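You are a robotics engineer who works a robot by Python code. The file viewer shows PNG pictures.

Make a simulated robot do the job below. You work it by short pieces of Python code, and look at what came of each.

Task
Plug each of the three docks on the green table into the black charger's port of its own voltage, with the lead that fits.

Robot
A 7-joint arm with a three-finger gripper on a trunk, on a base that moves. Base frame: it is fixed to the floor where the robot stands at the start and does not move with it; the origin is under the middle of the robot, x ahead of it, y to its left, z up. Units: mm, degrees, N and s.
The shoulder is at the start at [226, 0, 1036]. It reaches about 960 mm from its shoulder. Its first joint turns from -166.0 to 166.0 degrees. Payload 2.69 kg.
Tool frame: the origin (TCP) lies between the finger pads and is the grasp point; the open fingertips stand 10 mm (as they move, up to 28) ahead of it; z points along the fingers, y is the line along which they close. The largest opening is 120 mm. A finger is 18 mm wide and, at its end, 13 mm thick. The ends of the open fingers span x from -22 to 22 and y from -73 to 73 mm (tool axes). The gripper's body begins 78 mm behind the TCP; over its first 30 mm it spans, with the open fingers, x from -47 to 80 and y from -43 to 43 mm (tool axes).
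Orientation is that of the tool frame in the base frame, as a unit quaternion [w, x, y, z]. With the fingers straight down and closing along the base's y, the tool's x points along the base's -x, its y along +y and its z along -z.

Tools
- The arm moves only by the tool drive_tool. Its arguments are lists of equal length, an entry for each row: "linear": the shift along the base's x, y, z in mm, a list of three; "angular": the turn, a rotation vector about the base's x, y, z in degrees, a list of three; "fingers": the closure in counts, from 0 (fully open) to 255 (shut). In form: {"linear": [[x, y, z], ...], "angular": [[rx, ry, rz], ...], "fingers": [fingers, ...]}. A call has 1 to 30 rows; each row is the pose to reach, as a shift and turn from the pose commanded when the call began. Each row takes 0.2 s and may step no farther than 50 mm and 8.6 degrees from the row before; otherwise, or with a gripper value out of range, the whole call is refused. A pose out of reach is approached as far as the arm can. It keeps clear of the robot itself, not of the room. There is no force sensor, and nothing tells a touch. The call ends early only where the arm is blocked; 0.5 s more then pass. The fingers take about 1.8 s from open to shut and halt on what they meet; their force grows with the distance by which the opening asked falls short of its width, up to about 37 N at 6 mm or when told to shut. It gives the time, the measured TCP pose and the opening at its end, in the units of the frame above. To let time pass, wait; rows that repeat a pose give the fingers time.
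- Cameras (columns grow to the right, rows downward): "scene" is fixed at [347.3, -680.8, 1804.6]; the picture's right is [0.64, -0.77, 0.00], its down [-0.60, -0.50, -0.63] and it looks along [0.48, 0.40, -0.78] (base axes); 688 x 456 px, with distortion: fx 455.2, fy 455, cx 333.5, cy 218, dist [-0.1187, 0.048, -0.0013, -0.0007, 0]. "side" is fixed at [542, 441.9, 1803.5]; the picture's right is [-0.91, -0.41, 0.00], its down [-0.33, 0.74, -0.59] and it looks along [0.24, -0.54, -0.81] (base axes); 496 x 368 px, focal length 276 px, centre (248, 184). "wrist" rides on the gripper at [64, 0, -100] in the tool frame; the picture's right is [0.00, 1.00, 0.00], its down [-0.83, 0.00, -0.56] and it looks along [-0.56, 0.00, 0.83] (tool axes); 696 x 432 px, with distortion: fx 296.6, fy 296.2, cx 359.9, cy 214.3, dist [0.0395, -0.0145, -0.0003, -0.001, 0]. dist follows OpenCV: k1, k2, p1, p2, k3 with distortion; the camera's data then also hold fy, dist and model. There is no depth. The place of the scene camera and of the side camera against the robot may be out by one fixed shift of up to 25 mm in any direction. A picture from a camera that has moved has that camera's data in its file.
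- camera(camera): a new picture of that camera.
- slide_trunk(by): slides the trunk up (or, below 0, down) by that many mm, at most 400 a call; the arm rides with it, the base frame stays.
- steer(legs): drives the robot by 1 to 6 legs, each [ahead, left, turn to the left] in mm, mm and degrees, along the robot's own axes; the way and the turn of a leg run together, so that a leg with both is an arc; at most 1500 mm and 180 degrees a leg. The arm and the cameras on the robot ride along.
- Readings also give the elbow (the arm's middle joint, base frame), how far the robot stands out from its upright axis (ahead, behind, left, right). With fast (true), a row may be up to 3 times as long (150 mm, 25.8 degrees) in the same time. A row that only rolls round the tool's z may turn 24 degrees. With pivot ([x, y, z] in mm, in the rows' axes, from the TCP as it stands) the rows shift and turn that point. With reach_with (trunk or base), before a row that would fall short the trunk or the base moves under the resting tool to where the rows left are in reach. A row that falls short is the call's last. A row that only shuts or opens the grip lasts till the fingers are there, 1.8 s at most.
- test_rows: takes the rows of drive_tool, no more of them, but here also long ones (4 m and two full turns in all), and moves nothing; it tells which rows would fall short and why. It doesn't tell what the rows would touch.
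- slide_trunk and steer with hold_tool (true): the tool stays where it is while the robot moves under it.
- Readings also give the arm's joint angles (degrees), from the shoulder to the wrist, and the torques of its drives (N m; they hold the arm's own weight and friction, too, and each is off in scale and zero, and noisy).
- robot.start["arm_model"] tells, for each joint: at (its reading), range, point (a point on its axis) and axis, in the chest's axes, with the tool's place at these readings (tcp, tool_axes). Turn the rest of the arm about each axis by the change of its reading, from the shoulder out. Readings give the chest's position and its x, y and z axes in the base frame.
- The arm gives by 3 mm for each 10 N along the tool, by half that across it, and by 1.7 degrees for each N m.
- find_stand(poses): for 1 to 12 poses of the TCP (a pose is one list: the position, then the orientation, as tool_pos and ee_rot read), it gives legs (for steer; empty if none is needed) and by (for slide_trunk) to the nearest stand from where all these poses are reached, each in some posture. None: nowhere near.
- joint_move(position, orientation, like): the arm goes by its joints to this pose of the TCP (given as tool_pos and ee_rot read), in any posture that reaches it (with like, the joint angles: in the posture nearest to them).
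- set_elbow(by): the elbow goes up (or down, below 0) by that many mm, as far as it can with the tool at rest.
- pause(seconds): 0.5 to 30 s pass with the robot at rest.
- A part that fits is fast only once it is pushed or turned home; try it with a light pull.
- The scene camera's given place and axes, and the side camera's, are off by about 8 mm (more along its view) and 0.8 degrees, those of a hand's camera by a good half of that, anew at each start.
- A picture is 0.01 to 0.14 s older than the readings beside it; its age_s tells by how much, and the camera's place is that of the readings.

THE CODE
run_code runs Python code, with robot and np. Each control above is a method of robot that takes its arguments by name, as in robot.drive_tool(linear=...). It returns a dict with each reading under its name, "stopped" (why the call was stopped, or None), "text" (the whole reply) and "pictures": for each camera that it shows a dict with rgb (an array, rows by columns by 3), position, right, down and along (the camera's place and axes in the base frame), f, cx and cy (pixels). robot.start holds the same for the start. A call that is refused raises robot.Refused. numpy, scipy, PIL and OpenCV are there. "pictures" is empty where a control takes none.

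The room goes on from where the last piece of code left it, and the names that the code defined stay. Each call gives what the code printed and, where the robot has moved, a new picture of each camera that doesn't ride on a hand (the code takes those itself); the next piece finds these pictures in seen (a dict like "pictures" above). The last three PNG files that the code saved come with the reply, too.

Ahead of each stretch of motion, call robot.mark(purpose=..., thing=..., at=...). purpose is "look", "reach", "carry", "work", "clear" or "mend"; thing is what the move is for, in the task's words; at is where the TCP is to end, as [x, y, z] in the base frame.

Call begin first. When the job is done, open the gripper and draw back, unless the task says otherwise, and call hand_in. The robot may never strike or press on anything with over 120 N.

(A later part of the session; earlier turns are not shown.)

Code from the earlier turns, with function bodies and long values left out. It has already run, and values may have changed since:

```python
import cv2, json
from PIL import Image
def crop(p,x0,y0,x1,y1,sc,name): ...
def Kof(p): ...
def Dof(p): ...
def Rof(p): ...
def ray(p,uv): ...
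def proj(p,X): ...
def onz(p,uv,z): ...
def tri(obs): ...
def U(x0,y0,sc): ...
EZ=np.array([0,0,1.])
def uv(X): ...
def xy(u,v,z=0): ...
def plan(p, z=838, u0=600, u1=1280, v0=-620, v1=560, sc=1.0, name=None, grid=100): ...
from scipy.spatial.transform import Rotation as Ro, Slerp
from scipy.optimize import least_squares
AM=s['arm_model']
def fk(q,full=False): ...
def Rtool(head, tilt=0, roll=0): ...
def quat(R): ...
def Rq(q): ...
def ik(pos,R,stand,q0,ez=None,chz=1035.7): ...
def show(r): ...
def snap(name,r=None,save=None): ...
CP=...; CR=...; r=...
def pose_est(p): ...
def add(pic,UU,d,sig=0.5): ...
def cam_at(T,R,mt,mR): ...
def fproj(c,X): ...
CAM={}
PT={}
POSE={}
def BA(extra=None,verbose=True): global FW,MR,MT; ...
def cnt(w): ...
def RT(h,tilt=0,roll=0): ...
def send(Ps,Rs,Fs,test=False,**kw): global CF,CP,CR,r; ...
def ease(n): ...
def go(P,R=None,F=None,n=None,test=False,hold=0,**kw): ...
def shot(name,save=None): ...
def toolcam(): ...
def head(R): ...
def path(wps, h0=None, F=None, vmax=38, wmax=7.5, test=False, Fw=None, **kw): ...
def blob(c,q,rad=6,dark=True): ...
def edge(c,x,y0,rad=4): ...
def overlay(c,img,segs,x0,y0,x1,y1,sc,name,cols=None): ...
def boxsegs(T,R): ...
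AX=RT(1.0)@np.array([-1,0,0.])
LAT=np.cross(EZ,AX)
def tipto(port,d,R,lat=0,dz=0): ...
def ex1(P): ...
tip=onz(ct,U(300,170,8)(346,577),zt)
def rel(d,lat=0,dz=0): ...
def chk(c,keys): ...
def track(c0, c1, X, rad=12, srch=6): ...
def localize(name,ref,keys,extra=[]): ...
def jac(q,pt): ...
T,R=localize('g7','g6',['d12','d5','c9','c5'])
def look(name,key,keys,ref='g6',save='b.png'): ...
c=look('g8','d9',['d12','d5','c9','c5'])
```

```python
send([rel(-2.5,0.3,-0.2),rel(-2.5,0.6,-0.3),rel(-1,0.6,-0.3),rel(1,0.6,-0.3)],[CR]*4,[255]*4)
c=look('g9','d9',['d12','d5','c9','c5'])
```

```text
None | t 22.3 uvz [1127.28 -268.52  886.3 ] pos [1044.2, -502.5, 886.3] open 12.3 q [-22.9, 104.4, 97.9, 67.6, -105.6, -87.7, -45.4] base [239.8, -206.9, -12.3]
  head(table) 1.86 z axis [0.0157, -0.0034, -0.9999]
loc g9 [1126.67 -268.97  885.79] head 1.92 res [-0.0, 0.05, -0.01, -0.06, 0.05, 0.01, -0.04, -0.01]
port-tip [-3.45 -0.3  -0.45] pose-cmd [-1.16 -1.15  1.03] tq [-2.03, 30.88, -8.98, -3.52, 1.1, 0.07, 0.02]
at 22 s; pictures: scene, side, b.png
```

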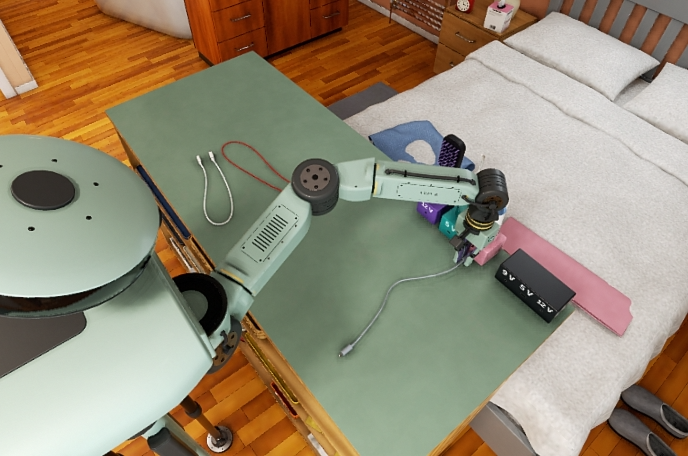

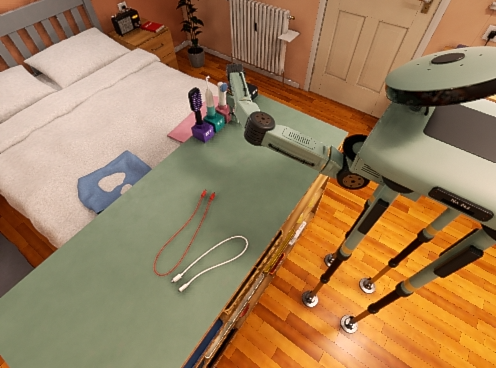

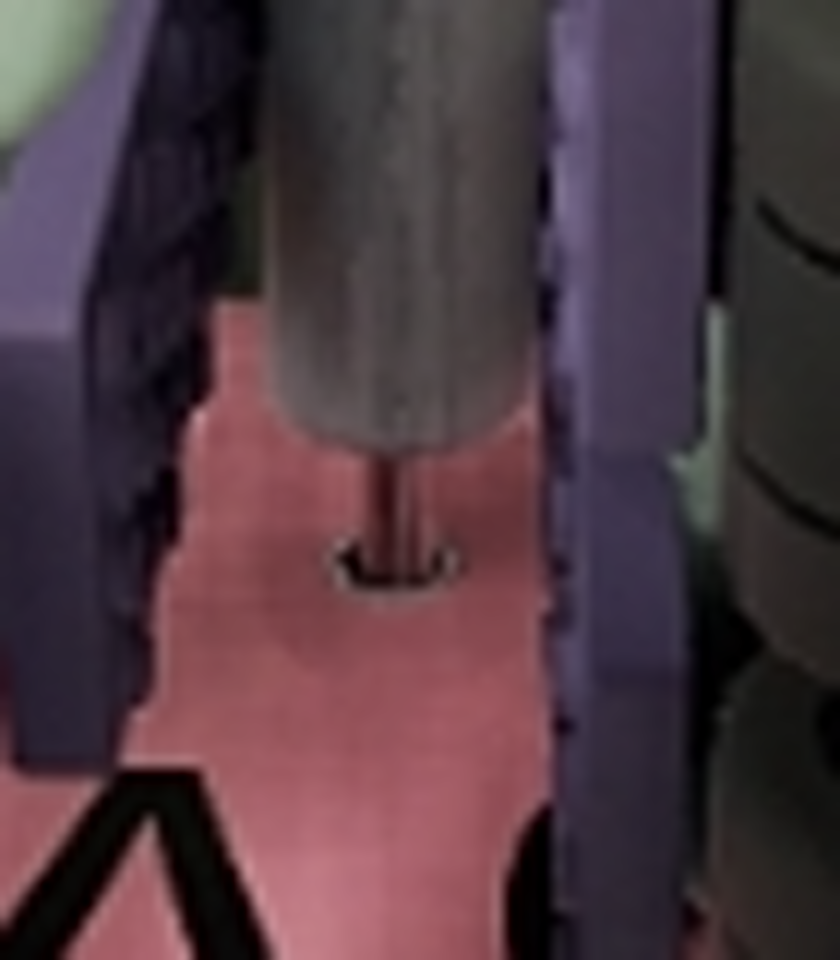

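```python
send([rel(2,-0.7),rel(5,-1.0),rel(8,-1.0),rel(10,-1.0),rel(11.2,-1.0)],[CR]*5,[255]*5)
c=look('g10','d9',['d12','d5','c9','c5'])
crop(seen['scene'],430,170,530,285,8,'a.png')
```

```text
None | t 23.7 uvz [1136.3 -268.6  886.3] pos [1053.0, -504.5, 886.3] open 12.3 q [-21.1, 103.7, 98.0, 63.9, -105.4, -88.8, -43.7] base [239.8, -206.9, -12.3]
  head(table) 2.20 z axis [0.0081, 0.0013, -1.0]
loc g10 [1135.37 -269.2   886.21] head 2.04 res [-0.02, 0.05, 0.03, -0.05, -0.01, 0.01, -0.0, -0.02]
port-tip [-12.01  -0.07  -0.65] pose-cmd [-3.68 -0.57  1.45] tq [-1.44, 31.63, -8.89, -3.87, 2.23, 1.56, -0.01]
at 24 s; pictures: scene, side, b.png, a.png
```

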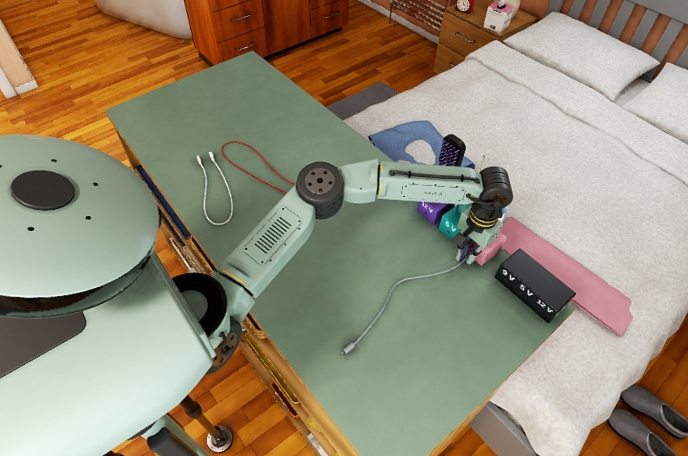

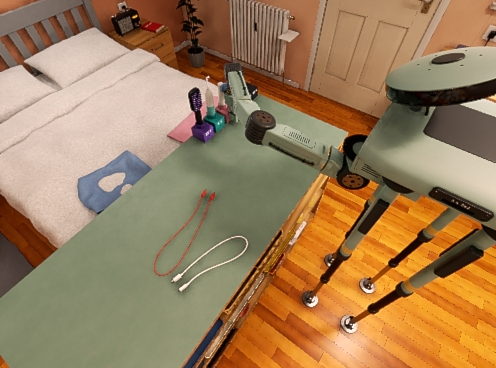

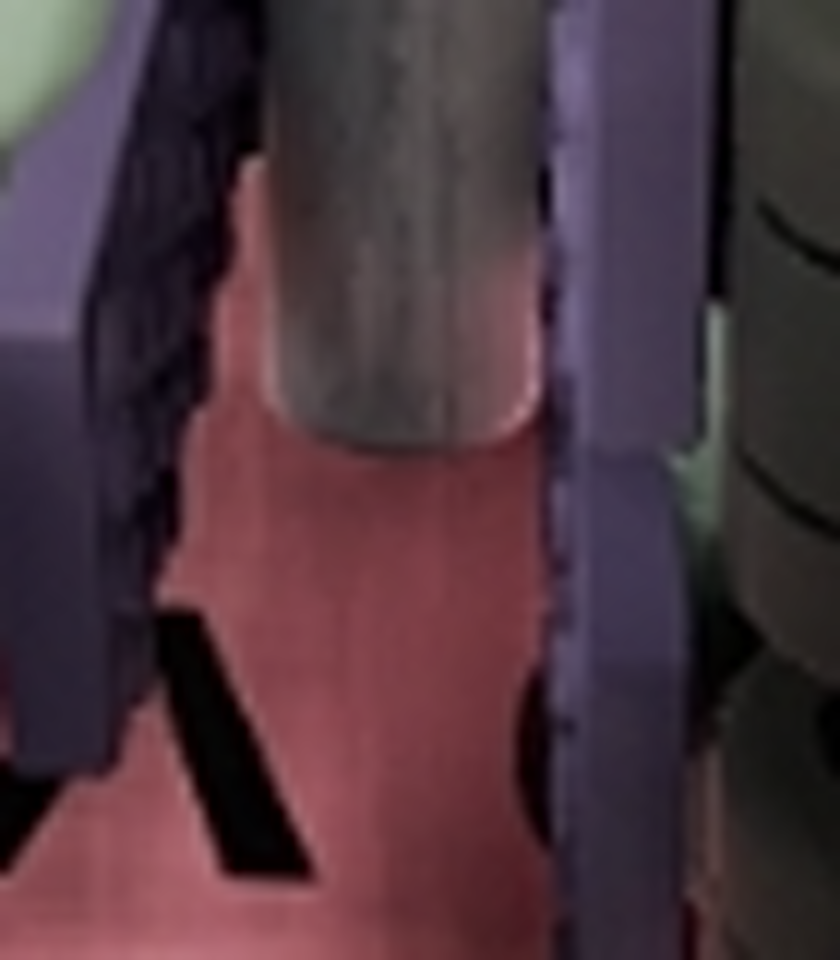

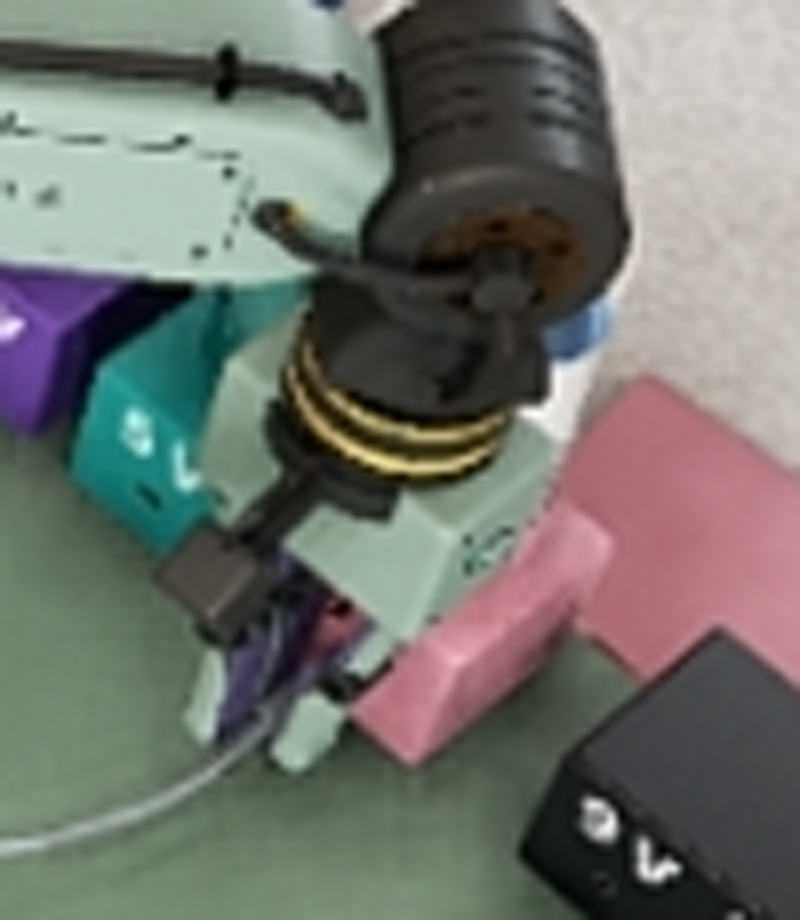

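```python
def gap(name,key,rad=6.0,col=343,y0=227):
    c=CAM[name];T,R=POSE[name];q=edge(c,col,y0,3)
    X=T+R@onz(toolcam(),q,tip[2]-rad);print(name,'edge',q,'tool x',onz(toolcam(),q,tip[2]-rad)[0],'gap',AX@(PT[key]-X))
for n in ['g6','g7','g9','g10']: gap(n,'d9')
def onface(c,q,key):
    o,d=ray(c,q);return o+d*(AX@(PT[key]-o))/(AX@d)
V9=onface(CAM['g6'],U(300,170,8)(200,800),'d9');print(uv(V9))
for n in ['g7','g9','g10']:
    q,e=track(CAM['g6'],CAM[n],V9+EZ*2,4);print(n,q-fproj(CAM[n],V9+EZ*2),e)
```

```text
g6 edge [343.   227.41] tool x -22.332330442310777 gap 21.049170610782078
g7 edge [343.   227.16] tool x -22.178090206063985 gap 13.868944458321787
g9 edge [343.   226.56] tool x -21.7983656218029 gap 11.403214840612447
g10 edge [343.   227.01] tool x -22.08187207421433 gap 2.5250798375289216
[1160.32 -277.8   878.29]
g7 [0.03 0.15] 0.023025142
g9 [0.03 0.19] 0.08805018
g10 [0.4  0.79] 0.3816728
at 24 s; pictures: none, as the robot has not moved
```

```python
send([rel(1.5,-0.2),rel(3,-0.3)],[CR]*2,[255]*2)
c=look('g11','d9',['d12','d5','c9','c5'])
gap('g11','d9')
q,e=track(CAM['g10'],CAM['g11'],V9+EZ*2,4);print(q-fproj(CAM['g11'],V9+EZ*2),e)
```

```text
None | t 24.4 uvz [1137.93 -268.55  887.  ] pos [1054.6, -504.8, 887.0] open 12.3 q [-20.6, 103.5, 98.1, 62.9, -105.3, -89.1, -43.3] base [239.7, -206.8, -12.3]
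  head(table) 2.20 z axis [0.0062, 0.0015, -1.0]
skip c5 1.019929
loc g11 [1136.94 -269.18  886.34] head 2.10 res [-0.0, -0.0, 0.01, 0.04, -0.0, -0.04]
port-tip [-13.55  -0.1   -0.73] pose-cmd [-5.11 -0.3   1.58] tq [-1.79, 31.72, -8.89, -5.02, 2.85, 2.57, 0.1]
g11 edge [343.   227.01] tool x -22.08349681846201 gap 0.9753826747618822
[0.32 0.27] 0.06474392
at 24 s; pictures: scene, side, b.png
```

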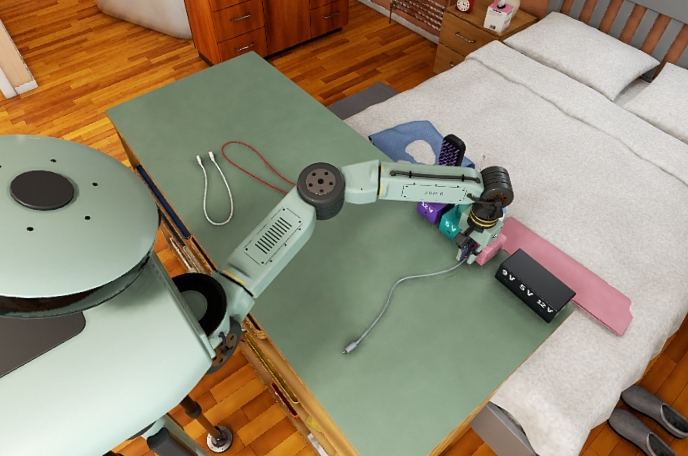

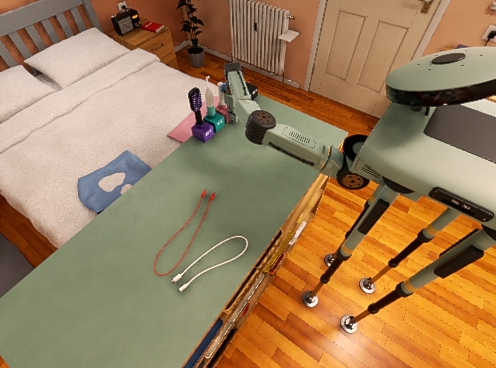

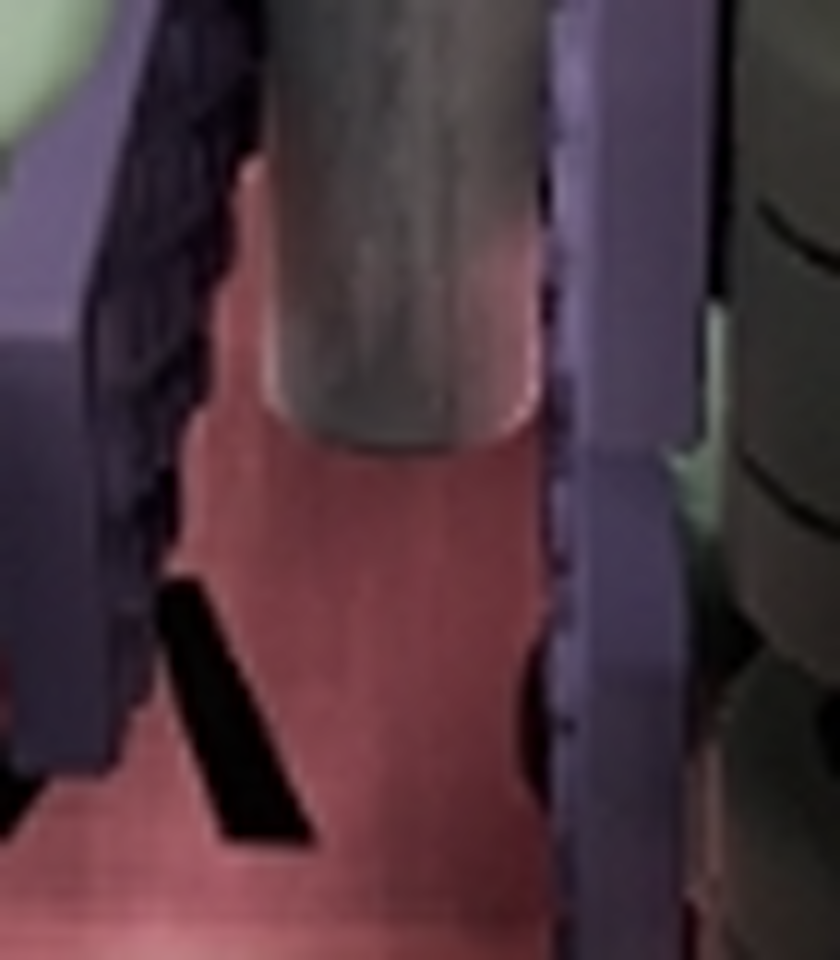

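```python
send([rel(2,0)],[CR],[255])
c=look('g12','d9',['d12','d5','c9'])
gap('g12','d9')
im=np.hstack([cv2.resize(CAM[n]['rgb'][200:330,290:400],None,fx=5,fy=5,interpolation=cv2.INTER_CUBIC) for n in ['g11','g12']]);Image.fromarray(im).save('a.png')
```

```text
None | t 24.9 uvz [1138.17 -268.7   887.1 ] pos [1054.8, -505.0, 887.1] open 12.3 q [-20.1, 103.4, 98.1, 62.0, -105.4, -89.7, -42.8] base [239.6, -206.8, -12.3]
  head(table) 2.20 z axis [-0.0015, 0.0062, -1.0]
skip c9 1.7162429
loc g12 [1137.58 -269.1   886.21] head 2.16 res [0.01, 0.01, -0.01, -0.02]
port-tip [-14.06  -0.24  -0.39] pose-cmd [-6.47 -0.26  1.45] tq [-1.77, 33.52, -9.16, -5.42, 3.81, 3.73, 0.05]
g12 edge [343.   227.03] tool x -22.093784159776575 gap 0.4180092829628591
at 25 s; pictures: scene, side, b.png, a.png
```

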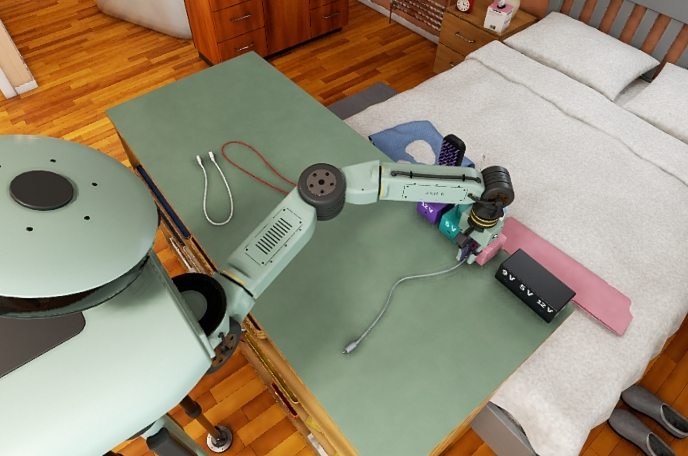

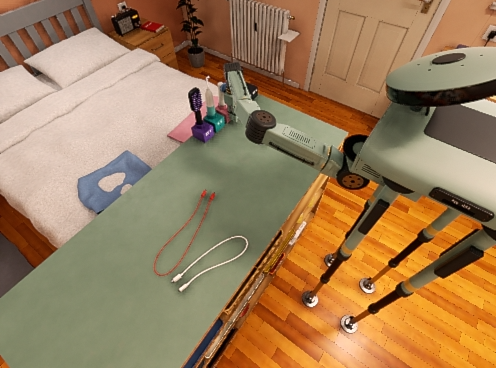

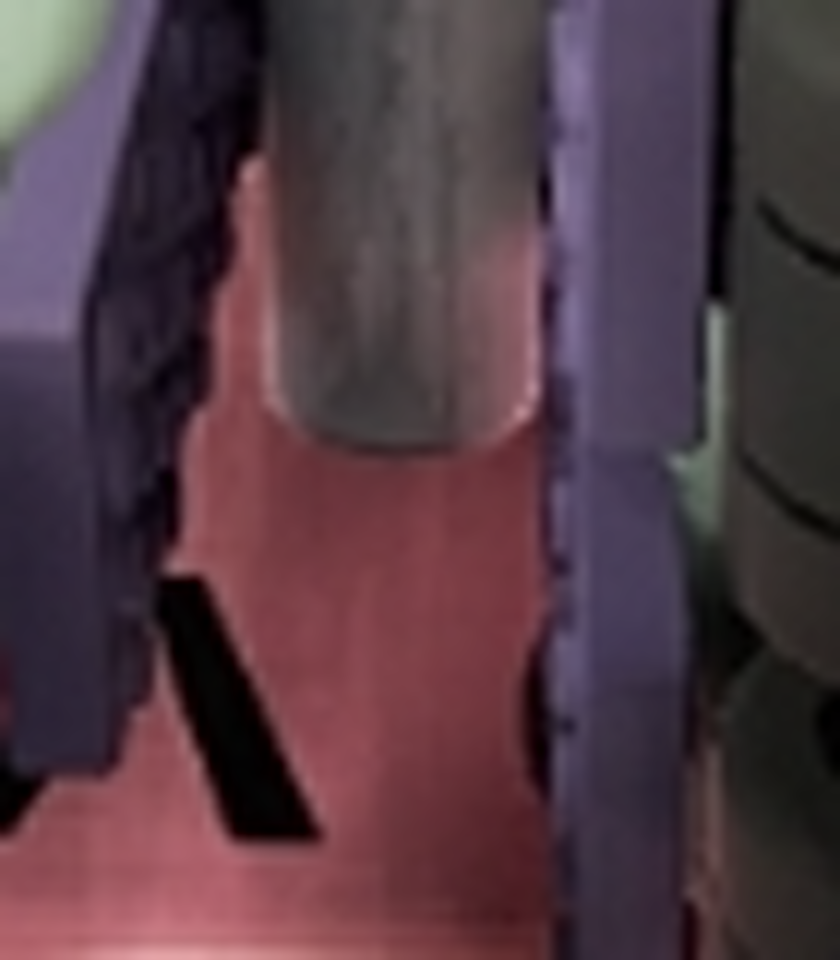

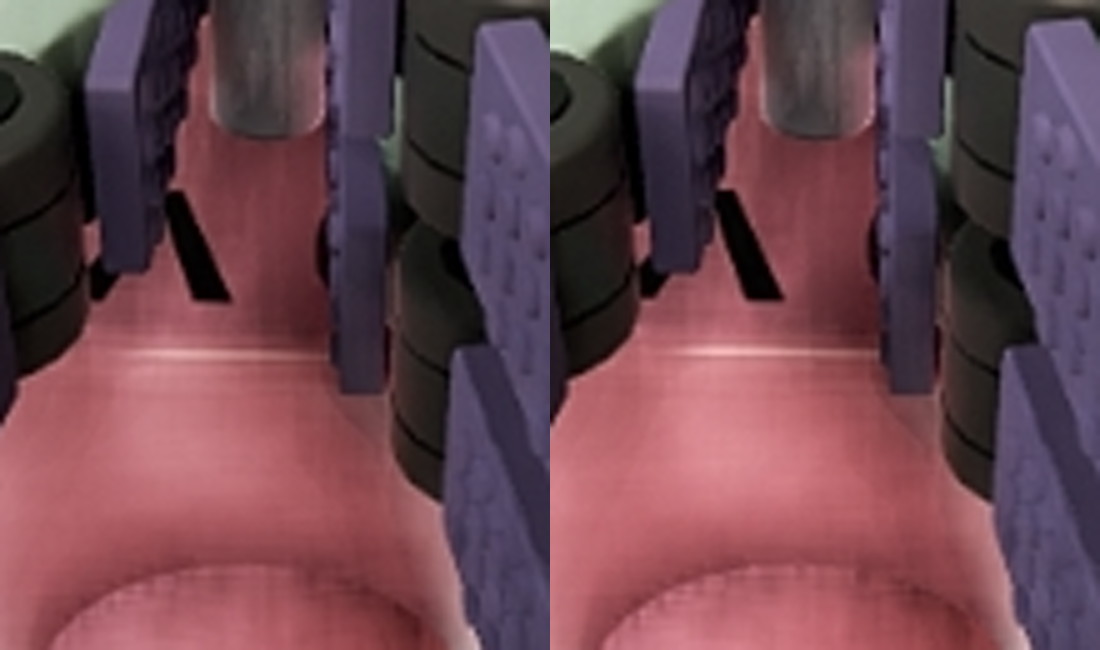

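```python
robot.mark(purpose='work',thing='grey lead, light pull at the 9 V dock',at=rel(-8.2,-0.1,0.5).tolist())
send([rel(-4,0,0.3),rel(-7,-0.1,0.5),rel(-8.2,-0.1,0.5)],[CR]*3,[255]*3)
c=look('g13','d9',['d12','d5','c9'],ref='g11')
gap('g13','d9')
```

```text
None | t 25.6 uvz [1137.66 -268.71  886.6 ] pos [1054.3, -504.9, 886.6] open 12.3 q [-21.4, 103.7, 97.7, 64.4, -104.8, -88.5, -44.2] base [238.5, -200.2, -12.2]
  head(table) 2.20 z axis [0.0179, -0.0016, -0.9998]
loc g13 [1136.8  -269.34  886.07] head 2.13 res [0.0, 0.03, -0.0, -0.0, 0.0, -0.02]
port-tip [-13.6    0.04  -0.77] pose-cmd [ 0.95 -0.25  0.81] tq [-0.06, 30.32, -9.87, -1.68, -0.42, -0.21, 0.0]
g13 edge [343.   227.01] tool x -22.08175578986402 gap 0.9754363044796531
at 26 s; pictures: scene, side, b.png
```

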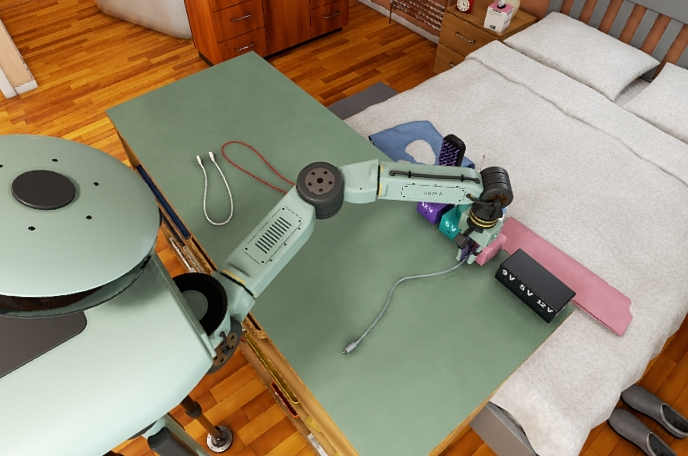

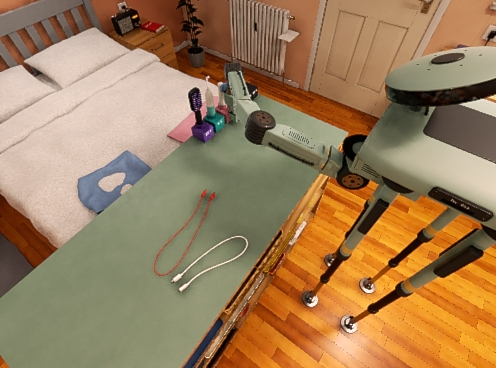

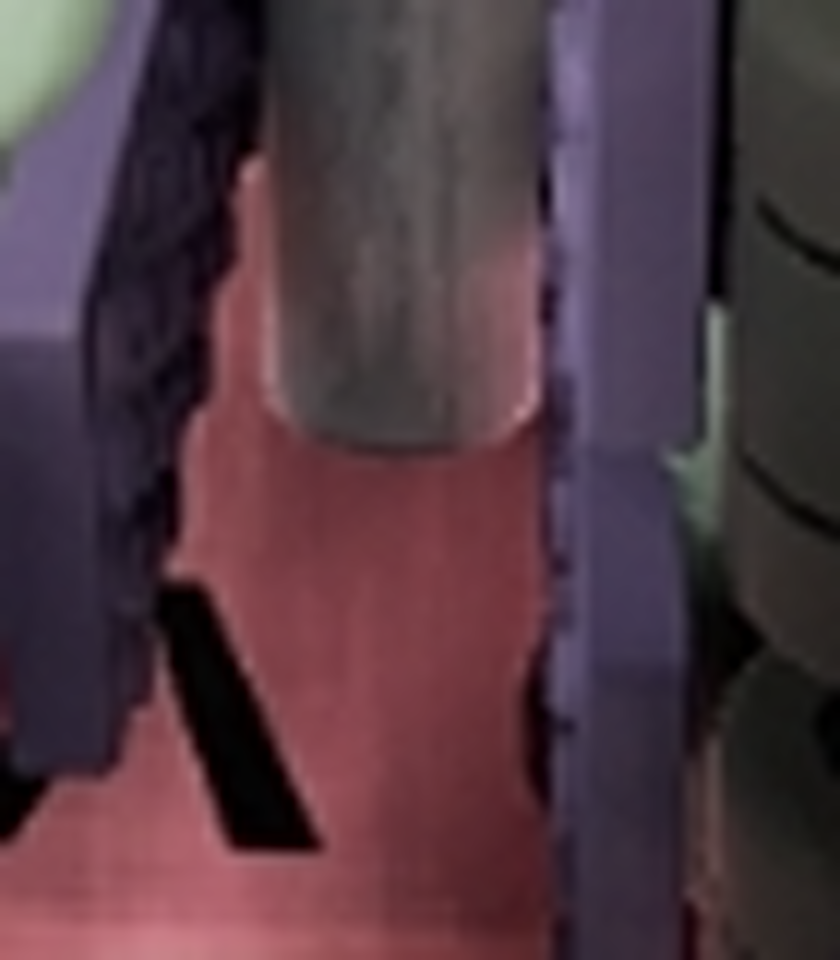

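```python
send([rel(-1.0)],[CR],[255])
c=look('g14','d9',['d12','d5','c9'],ref='g11')
gap('g14','d9');print(r['text'])
```

```text
None | t 25.9 uvz [1137.81 -267.55  885.3 ] pos [1054.7, -503.8, 885.3] open 12.3 q [-21.6, 103.7, 97.6, 64.8, -104.7, -88.3, -44.3] base [238.4, -200.2, -12.3]
  head(table) 2.20 z axis [0.0219, -0.0019, -0.9998]
loc g14 [1136.72 -269.31  885.96] head 2.14 res [-0.0, -0.02, 0.0, 0.06, -0.0, -0.03]
port-tip [-13.55   0.02  -0.73] pose-cmd [ 1.87 -0.2   0.71] tq [-0.63, 30.13, -9.53, -0.89, -0.93, -0.81, -0.06]
g14 edge [343. 227.] tool x -22.074058461118568 gap 1.0391515768862638
time_s: 25.9
tool_pos: [1054.7, -503.8, 885.3]
ee_rot: [0.011, 0.088, 0.996, 0.0]
opening: 12.3
joint angles: [-21.6, 103.7, 97.6, 64.8, -104.7, -88.3, -44.3]
joint torques: [-0.63, 30.13, -9.53, -0.89, -0.93, -0.81, -0.06]
elbow: [808.1, -232.7, 1118.1]
joints allow a turn about the tool's z of: [210.0, -130.0]
trunk travel left (down, up): [-613.0, 0.0]
robot x, y, heading: [238.4, -200.2, -12.3]
stands out: [908.0, 306.0, 306.0, 306.0]
chest position: [361.1, -232.2, 1037.2]
chest axes: [[0.9772, -0.2122, -0.0001], [0.2122, 0.9772, 0.0], [0.0001, 0.0, 1.0]]
at 26 s; pictures: scene, side, b.png
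```

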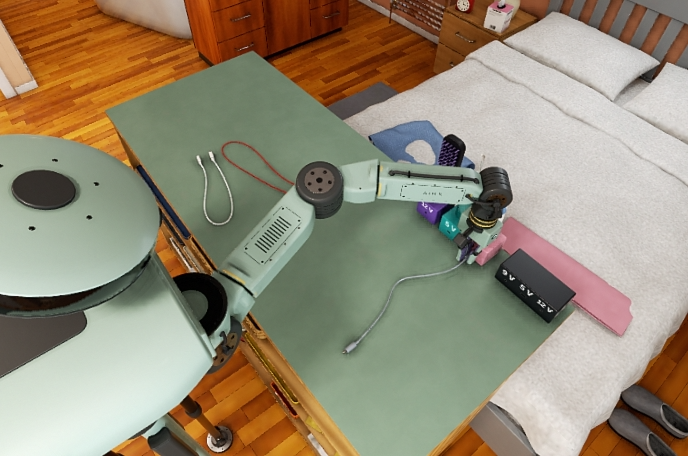

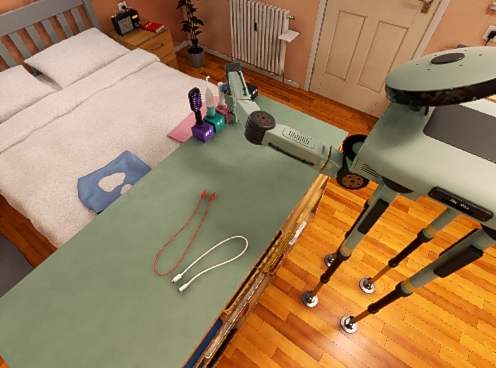

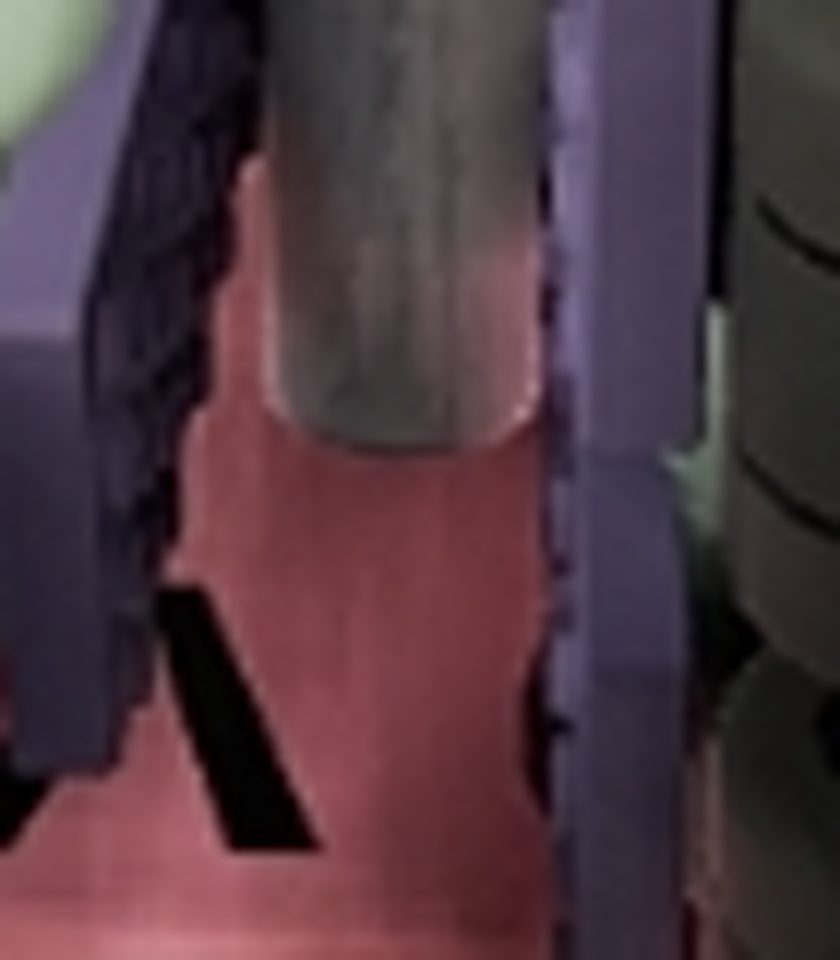

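```python
def fixcam(k):
    c=dict(CAM[k]);c['rgb']=seen['scene' if k=='SC' else 'side']['rgb'];return c
plan(fixcam('SC'),z=846,u0=680,u1=880,v0=-380,v1=-180,sc=5,name='a.png',grid=20)
plan(fixcam('SC'),z=843,u0=620,u1=1260,v0=-560,v1=560,sc=1,name='b.png');
```

```text
at 26 s; pictures: a.png, b.png
```

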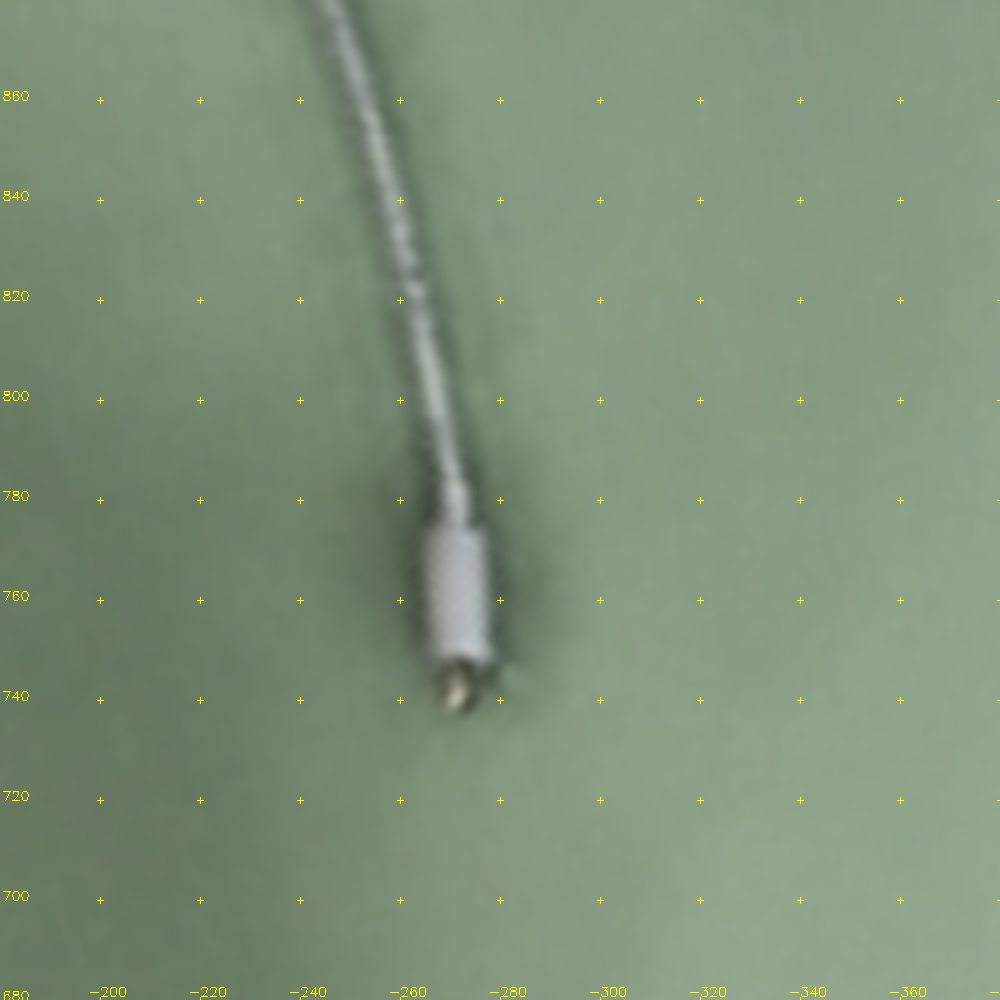

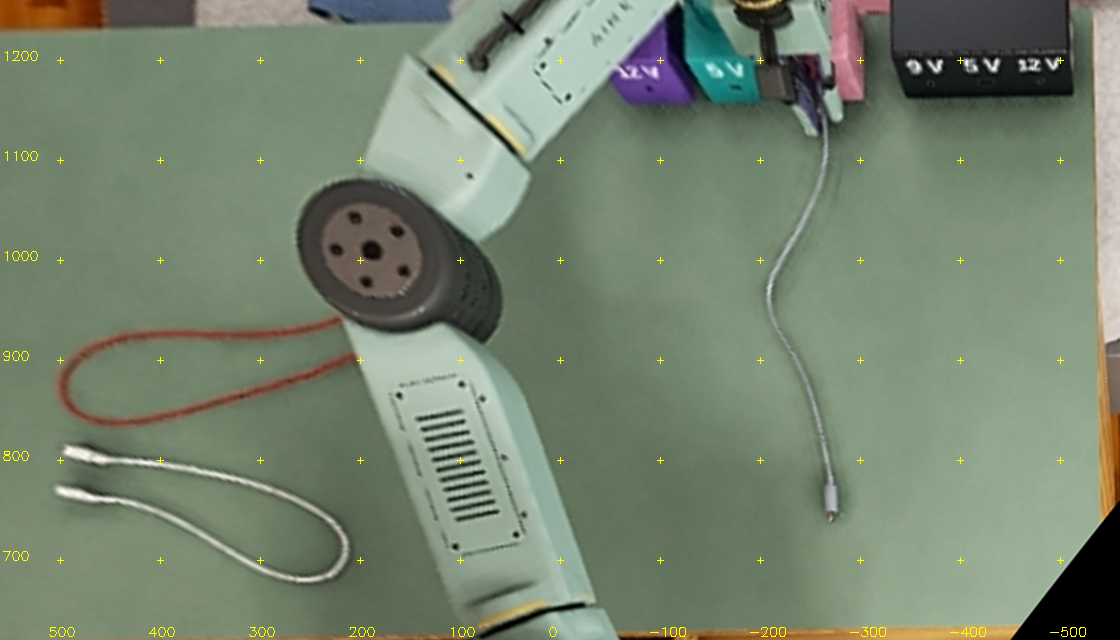

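```python
def release(d0=1.5,w=28,back=55,up=40):
    f=cnt(w)
    Ps=[rel(d0),rel(d0),rel(d0-3,0,3),rel(d0-12,0,14),rel(-back*0.55,0,up*0.72),rel(-back,0,up)]
    send(Ps[:2],[CR]*2,[f]*2)
    send(Ps[2:],[CR]*4,[f]*4)
robot.mark(purpose='clear',thing='grey lead at the 9 V dock',at=rel(-55,0,40).tolist())
release()
c=shot('g15','a.png');crop(c,290,170,410,310,7,'b.png')
crop(seen['scene'],440,200,530,290,9,'c.png')
```

```text
None | t 26.4 uvz [1137.27 -268.8   885.7 ] pos [1053.9, -504.9, 885.7] open 27.7 q [-21.6, 103.6, 97.5, 64.8, -104.8, -88.3, -44.3] base [238.2, -200.1, -12.3]
  head(table) 2.32 z axis [0.0196, -0.0057, -0.9998]
None | t 27.7 uvz [1080.4  -269.43  925.7 ] pos [998.2, -493.4, 925.7] open 27.7 q [-29.0, 109.6, 94.6, 80.1, -109.1, -88.2, -52.2] base [238.2, -200.1, -12.3]
  head(table) 2.32 z axis [0.0217, -0.0039, -0.9998]
at 28 s; pictures: scene, side, a.png, b.png, c.png
```

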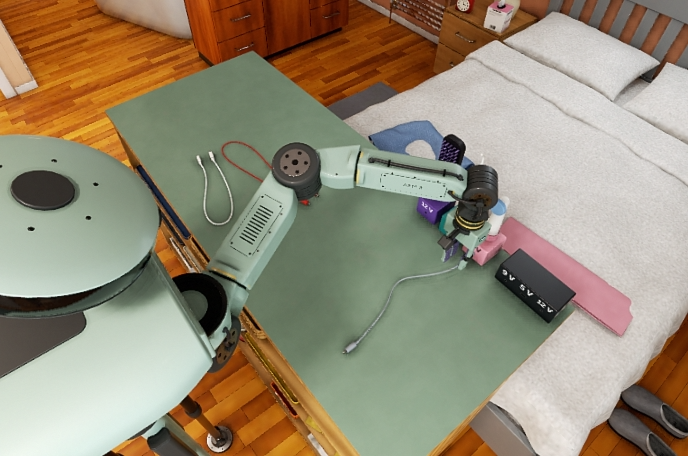

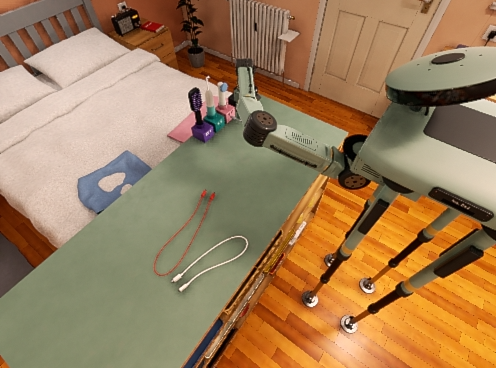

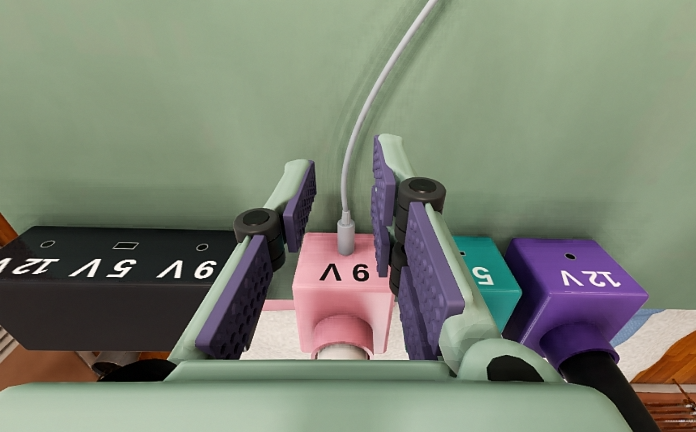

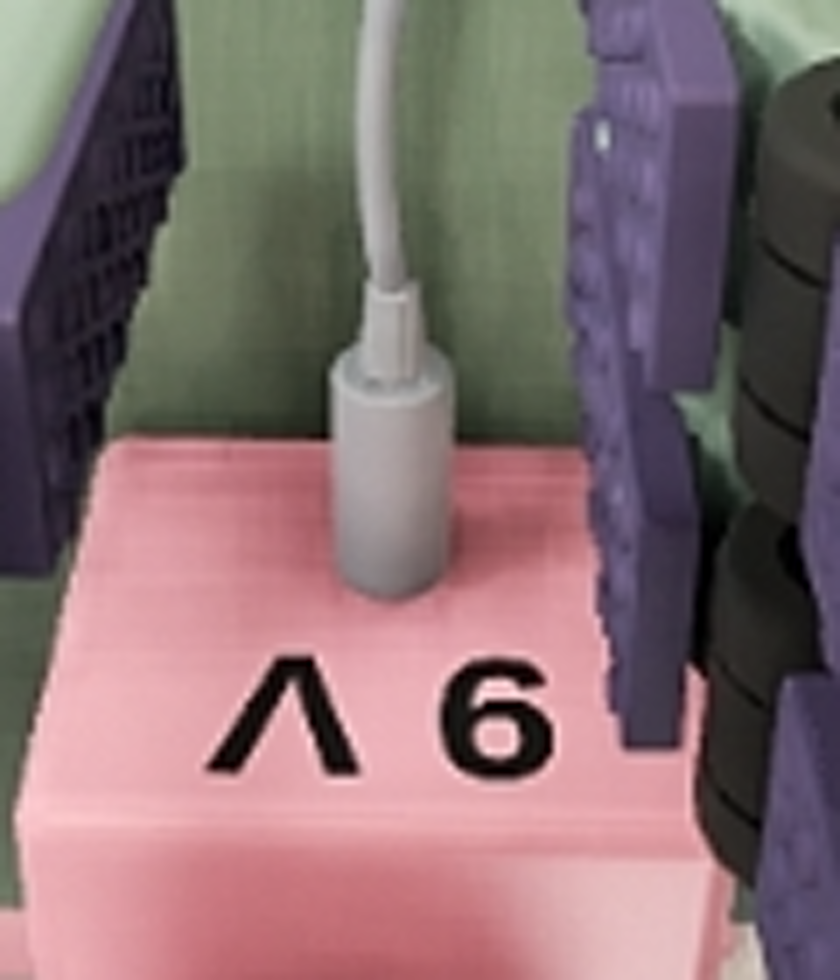

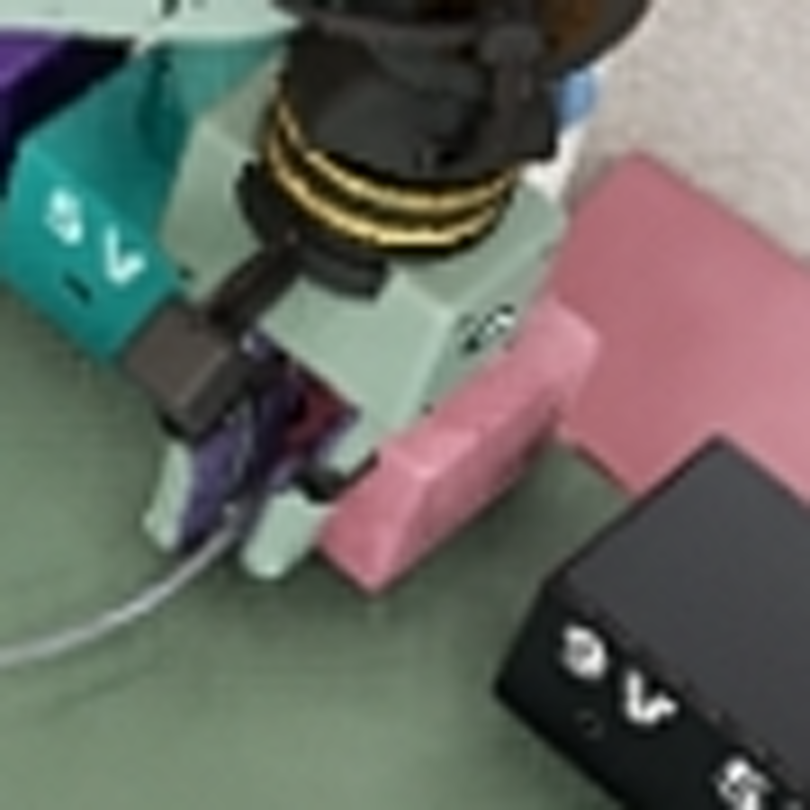

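```python
robot.mark(purpose='reach',thing='grey lead, barrel plug',at=xy(772,-271.2,869.5).tolist())
path([(930,-275,938,275),(790,-271.5,922,190),(772,-271.2,903,181)])
c=shot('a1','a.png');crop(c,290,110,410,230,8,'b.png')
```

```text
rows 27
None | t 33.4 uvz [ 771.09 -271.26  903.3 ] pos [695.6, -429.3, 903.3] open 27.7 q [-47.1, 96.7, 72.1, 140.1, -108.1, -95.9, 84.2] base [238.3, -200.1, -12.3]
  head(table) 180.94 z axis [-0.0024, -0.0038, -1.0]
at 33 s; pictures: scene, side, a.png, b.png
```

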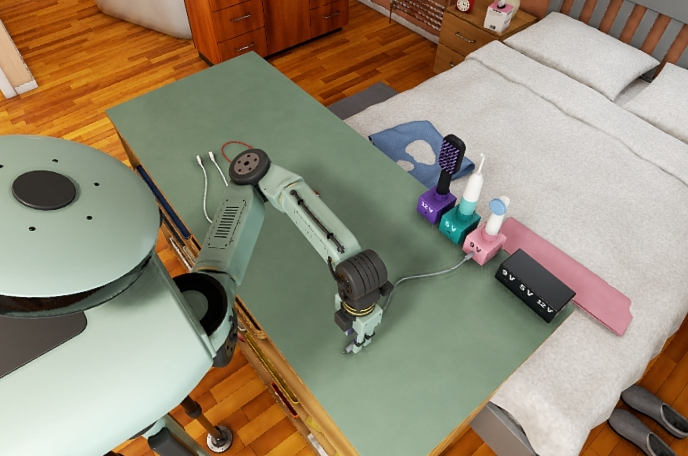

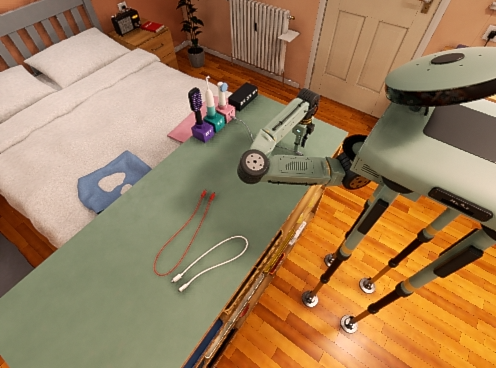

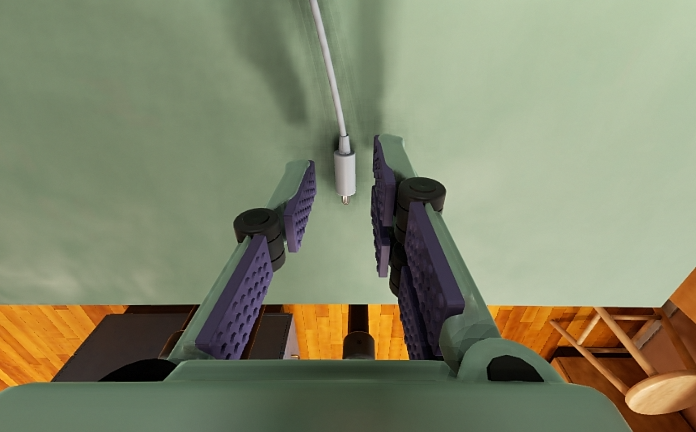

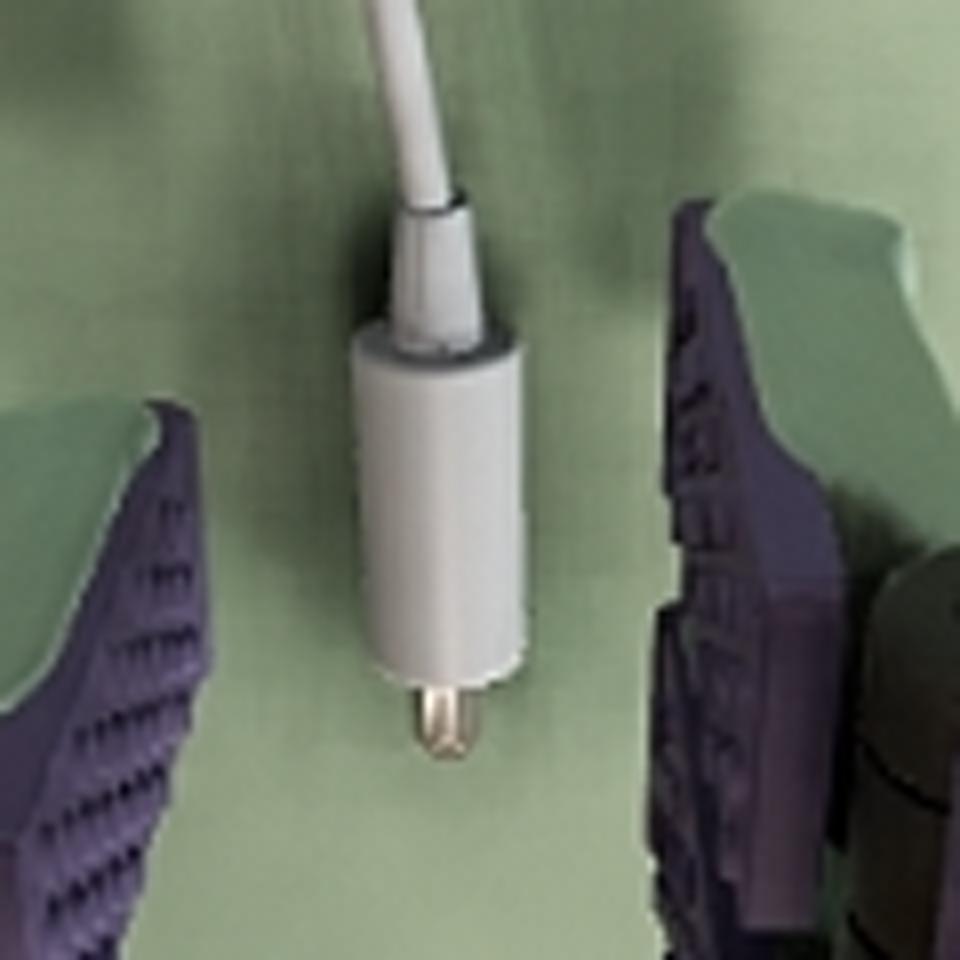

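```python
ZP=846.4
UU=U(290,110,8);c=CAM['a1']
A1={k:onz(c,UU(*q),ZP) for k,q in dict(rel=(433,202),rear=(438,343),front=(449,657),tip=(449,758)).items()}
for k in A1: print(k,uv(A1[k]))
dv=A1['front']-A1['rel'];dv/=np.linalg.norm(dv);hd=np.degrees(np.arctan2(dv[1],dv[0]))+12.3;print(hd,np.linalg.norm(A1['front']-A1['rear']))
G=A1['front']-dv*24.3;G[2]=869.3;print(uv(G))
robot.mark(purpose='reach',thing='grey lead, barrel plug',at=G.tolist())
go(G,RT(hd+0.5),cnt(22),n=4)
c=shot('a2');crop(c,290,120,410,250,8,'a.png')
T,R=POSE['a2']
for k in A1: print(k,R.T@(A1[k]-T),(fproj(c,A1[k])-[290,120]+.5)*8-.5)
print(r['joint torques'])
```

```text
rel [ 783.67 -270.36  846.4 ]
rear [ 773.38 -270.73  846.4 ]
front [ 747.56 -271.67  846.4 ]
tip [ 738.28 -271.73  846.4 ]
182.07719117967034 25.834630213092833
[ 771.85 -270.79  869.3 ]
None | t 34.9 uvz [ 772.21 -271.73  869.2 ] pos [696.6, -430.0, 869.2] open 26.0 q [-47.1, 94.9, 78.2, 141.7, -102.4, -93.5, 82.1] base [238.3, -200.1, -12.3]
  head(table) 182.43 z axis [0.002, -0.0002, -1.0]
rel [11.87 -0.21 22.9 ] [421.71 324.02]
rear [ 1.58 -0.28 22.89] [423.26 483.89]
front [-24.26  -0.46  22.87] [426.43 832.99]
tip [-33.54  -0.8   22.86] [423.27 943.27]
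[-0.69, 17.07, -8.63, -1.78, 0.13, -0.12, 0.02]
at 35 s; pictures: scene, side, a.png
```

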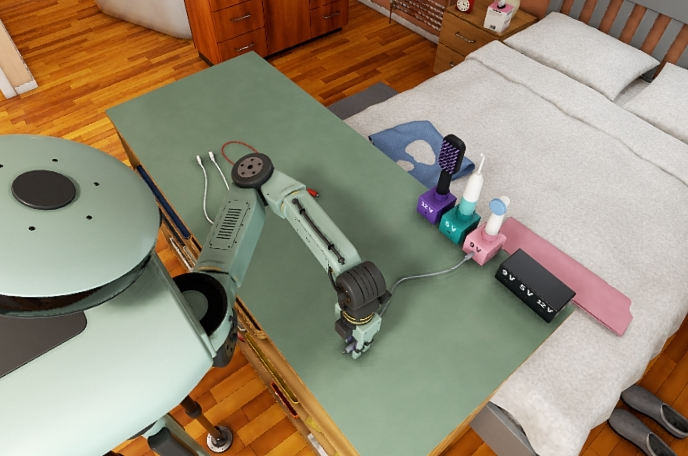

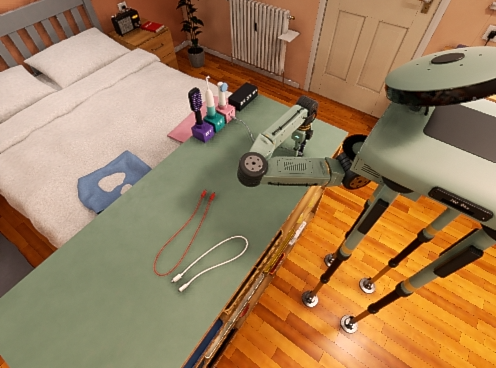

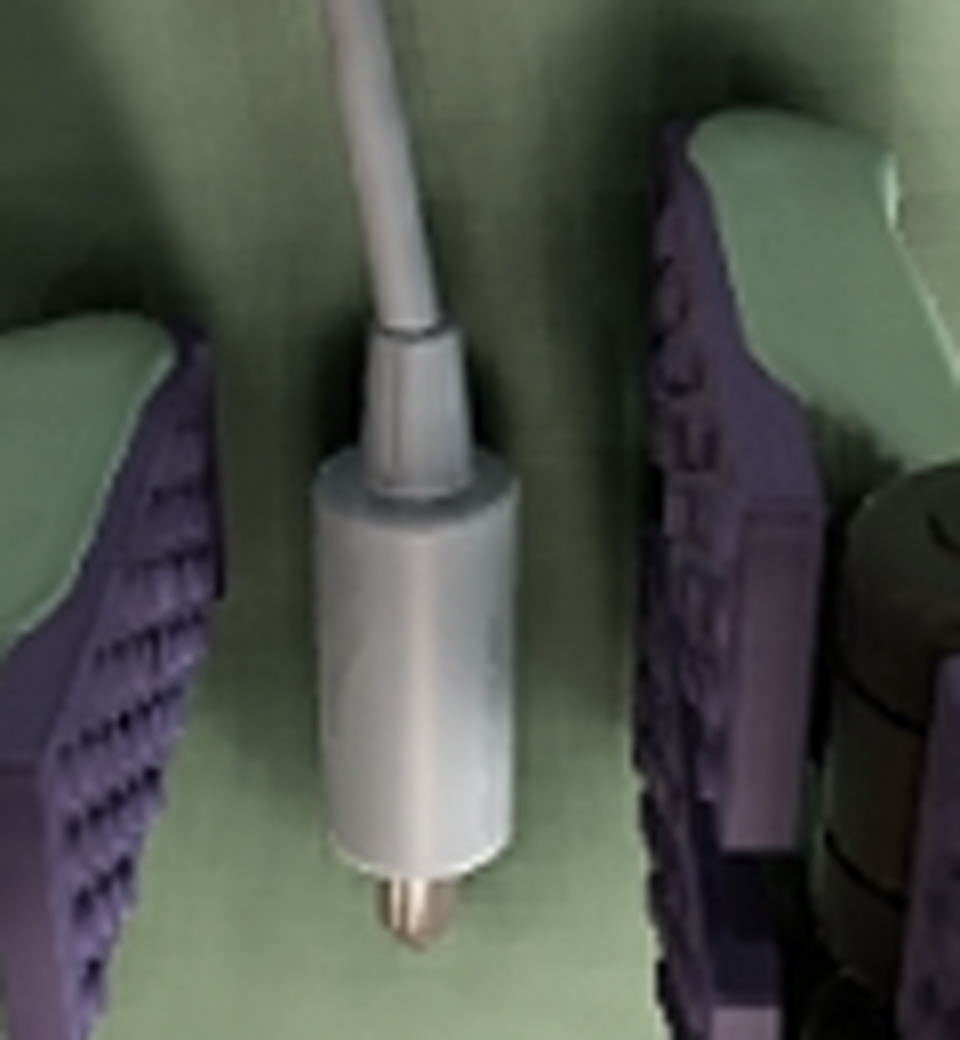

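```python
send([CP]*3,[CR]*3,[235,255,255])
c=shot('a3');crop(c,290,120,410,250,8,'a.png')
print(r['joint torques'])
```

```text
None | t 36.1 uvz [ 772.12 -271.75  868.9 ] pos [696.5, -430.0, 868.9] open 12.3 q [-47.1, 94.9, 78.2, 141.7, -102.3, -93.5, 82.1] base [238.3, -200.1, -12.3]
  head(table) 182.43 z axis [0.002, -0.0002, -1.0]
[-1.43, 17.92, -9.3, -1.91, 0.01, -0.04, -0.03]
at 36 s; pictures: scene, side, a.png
```

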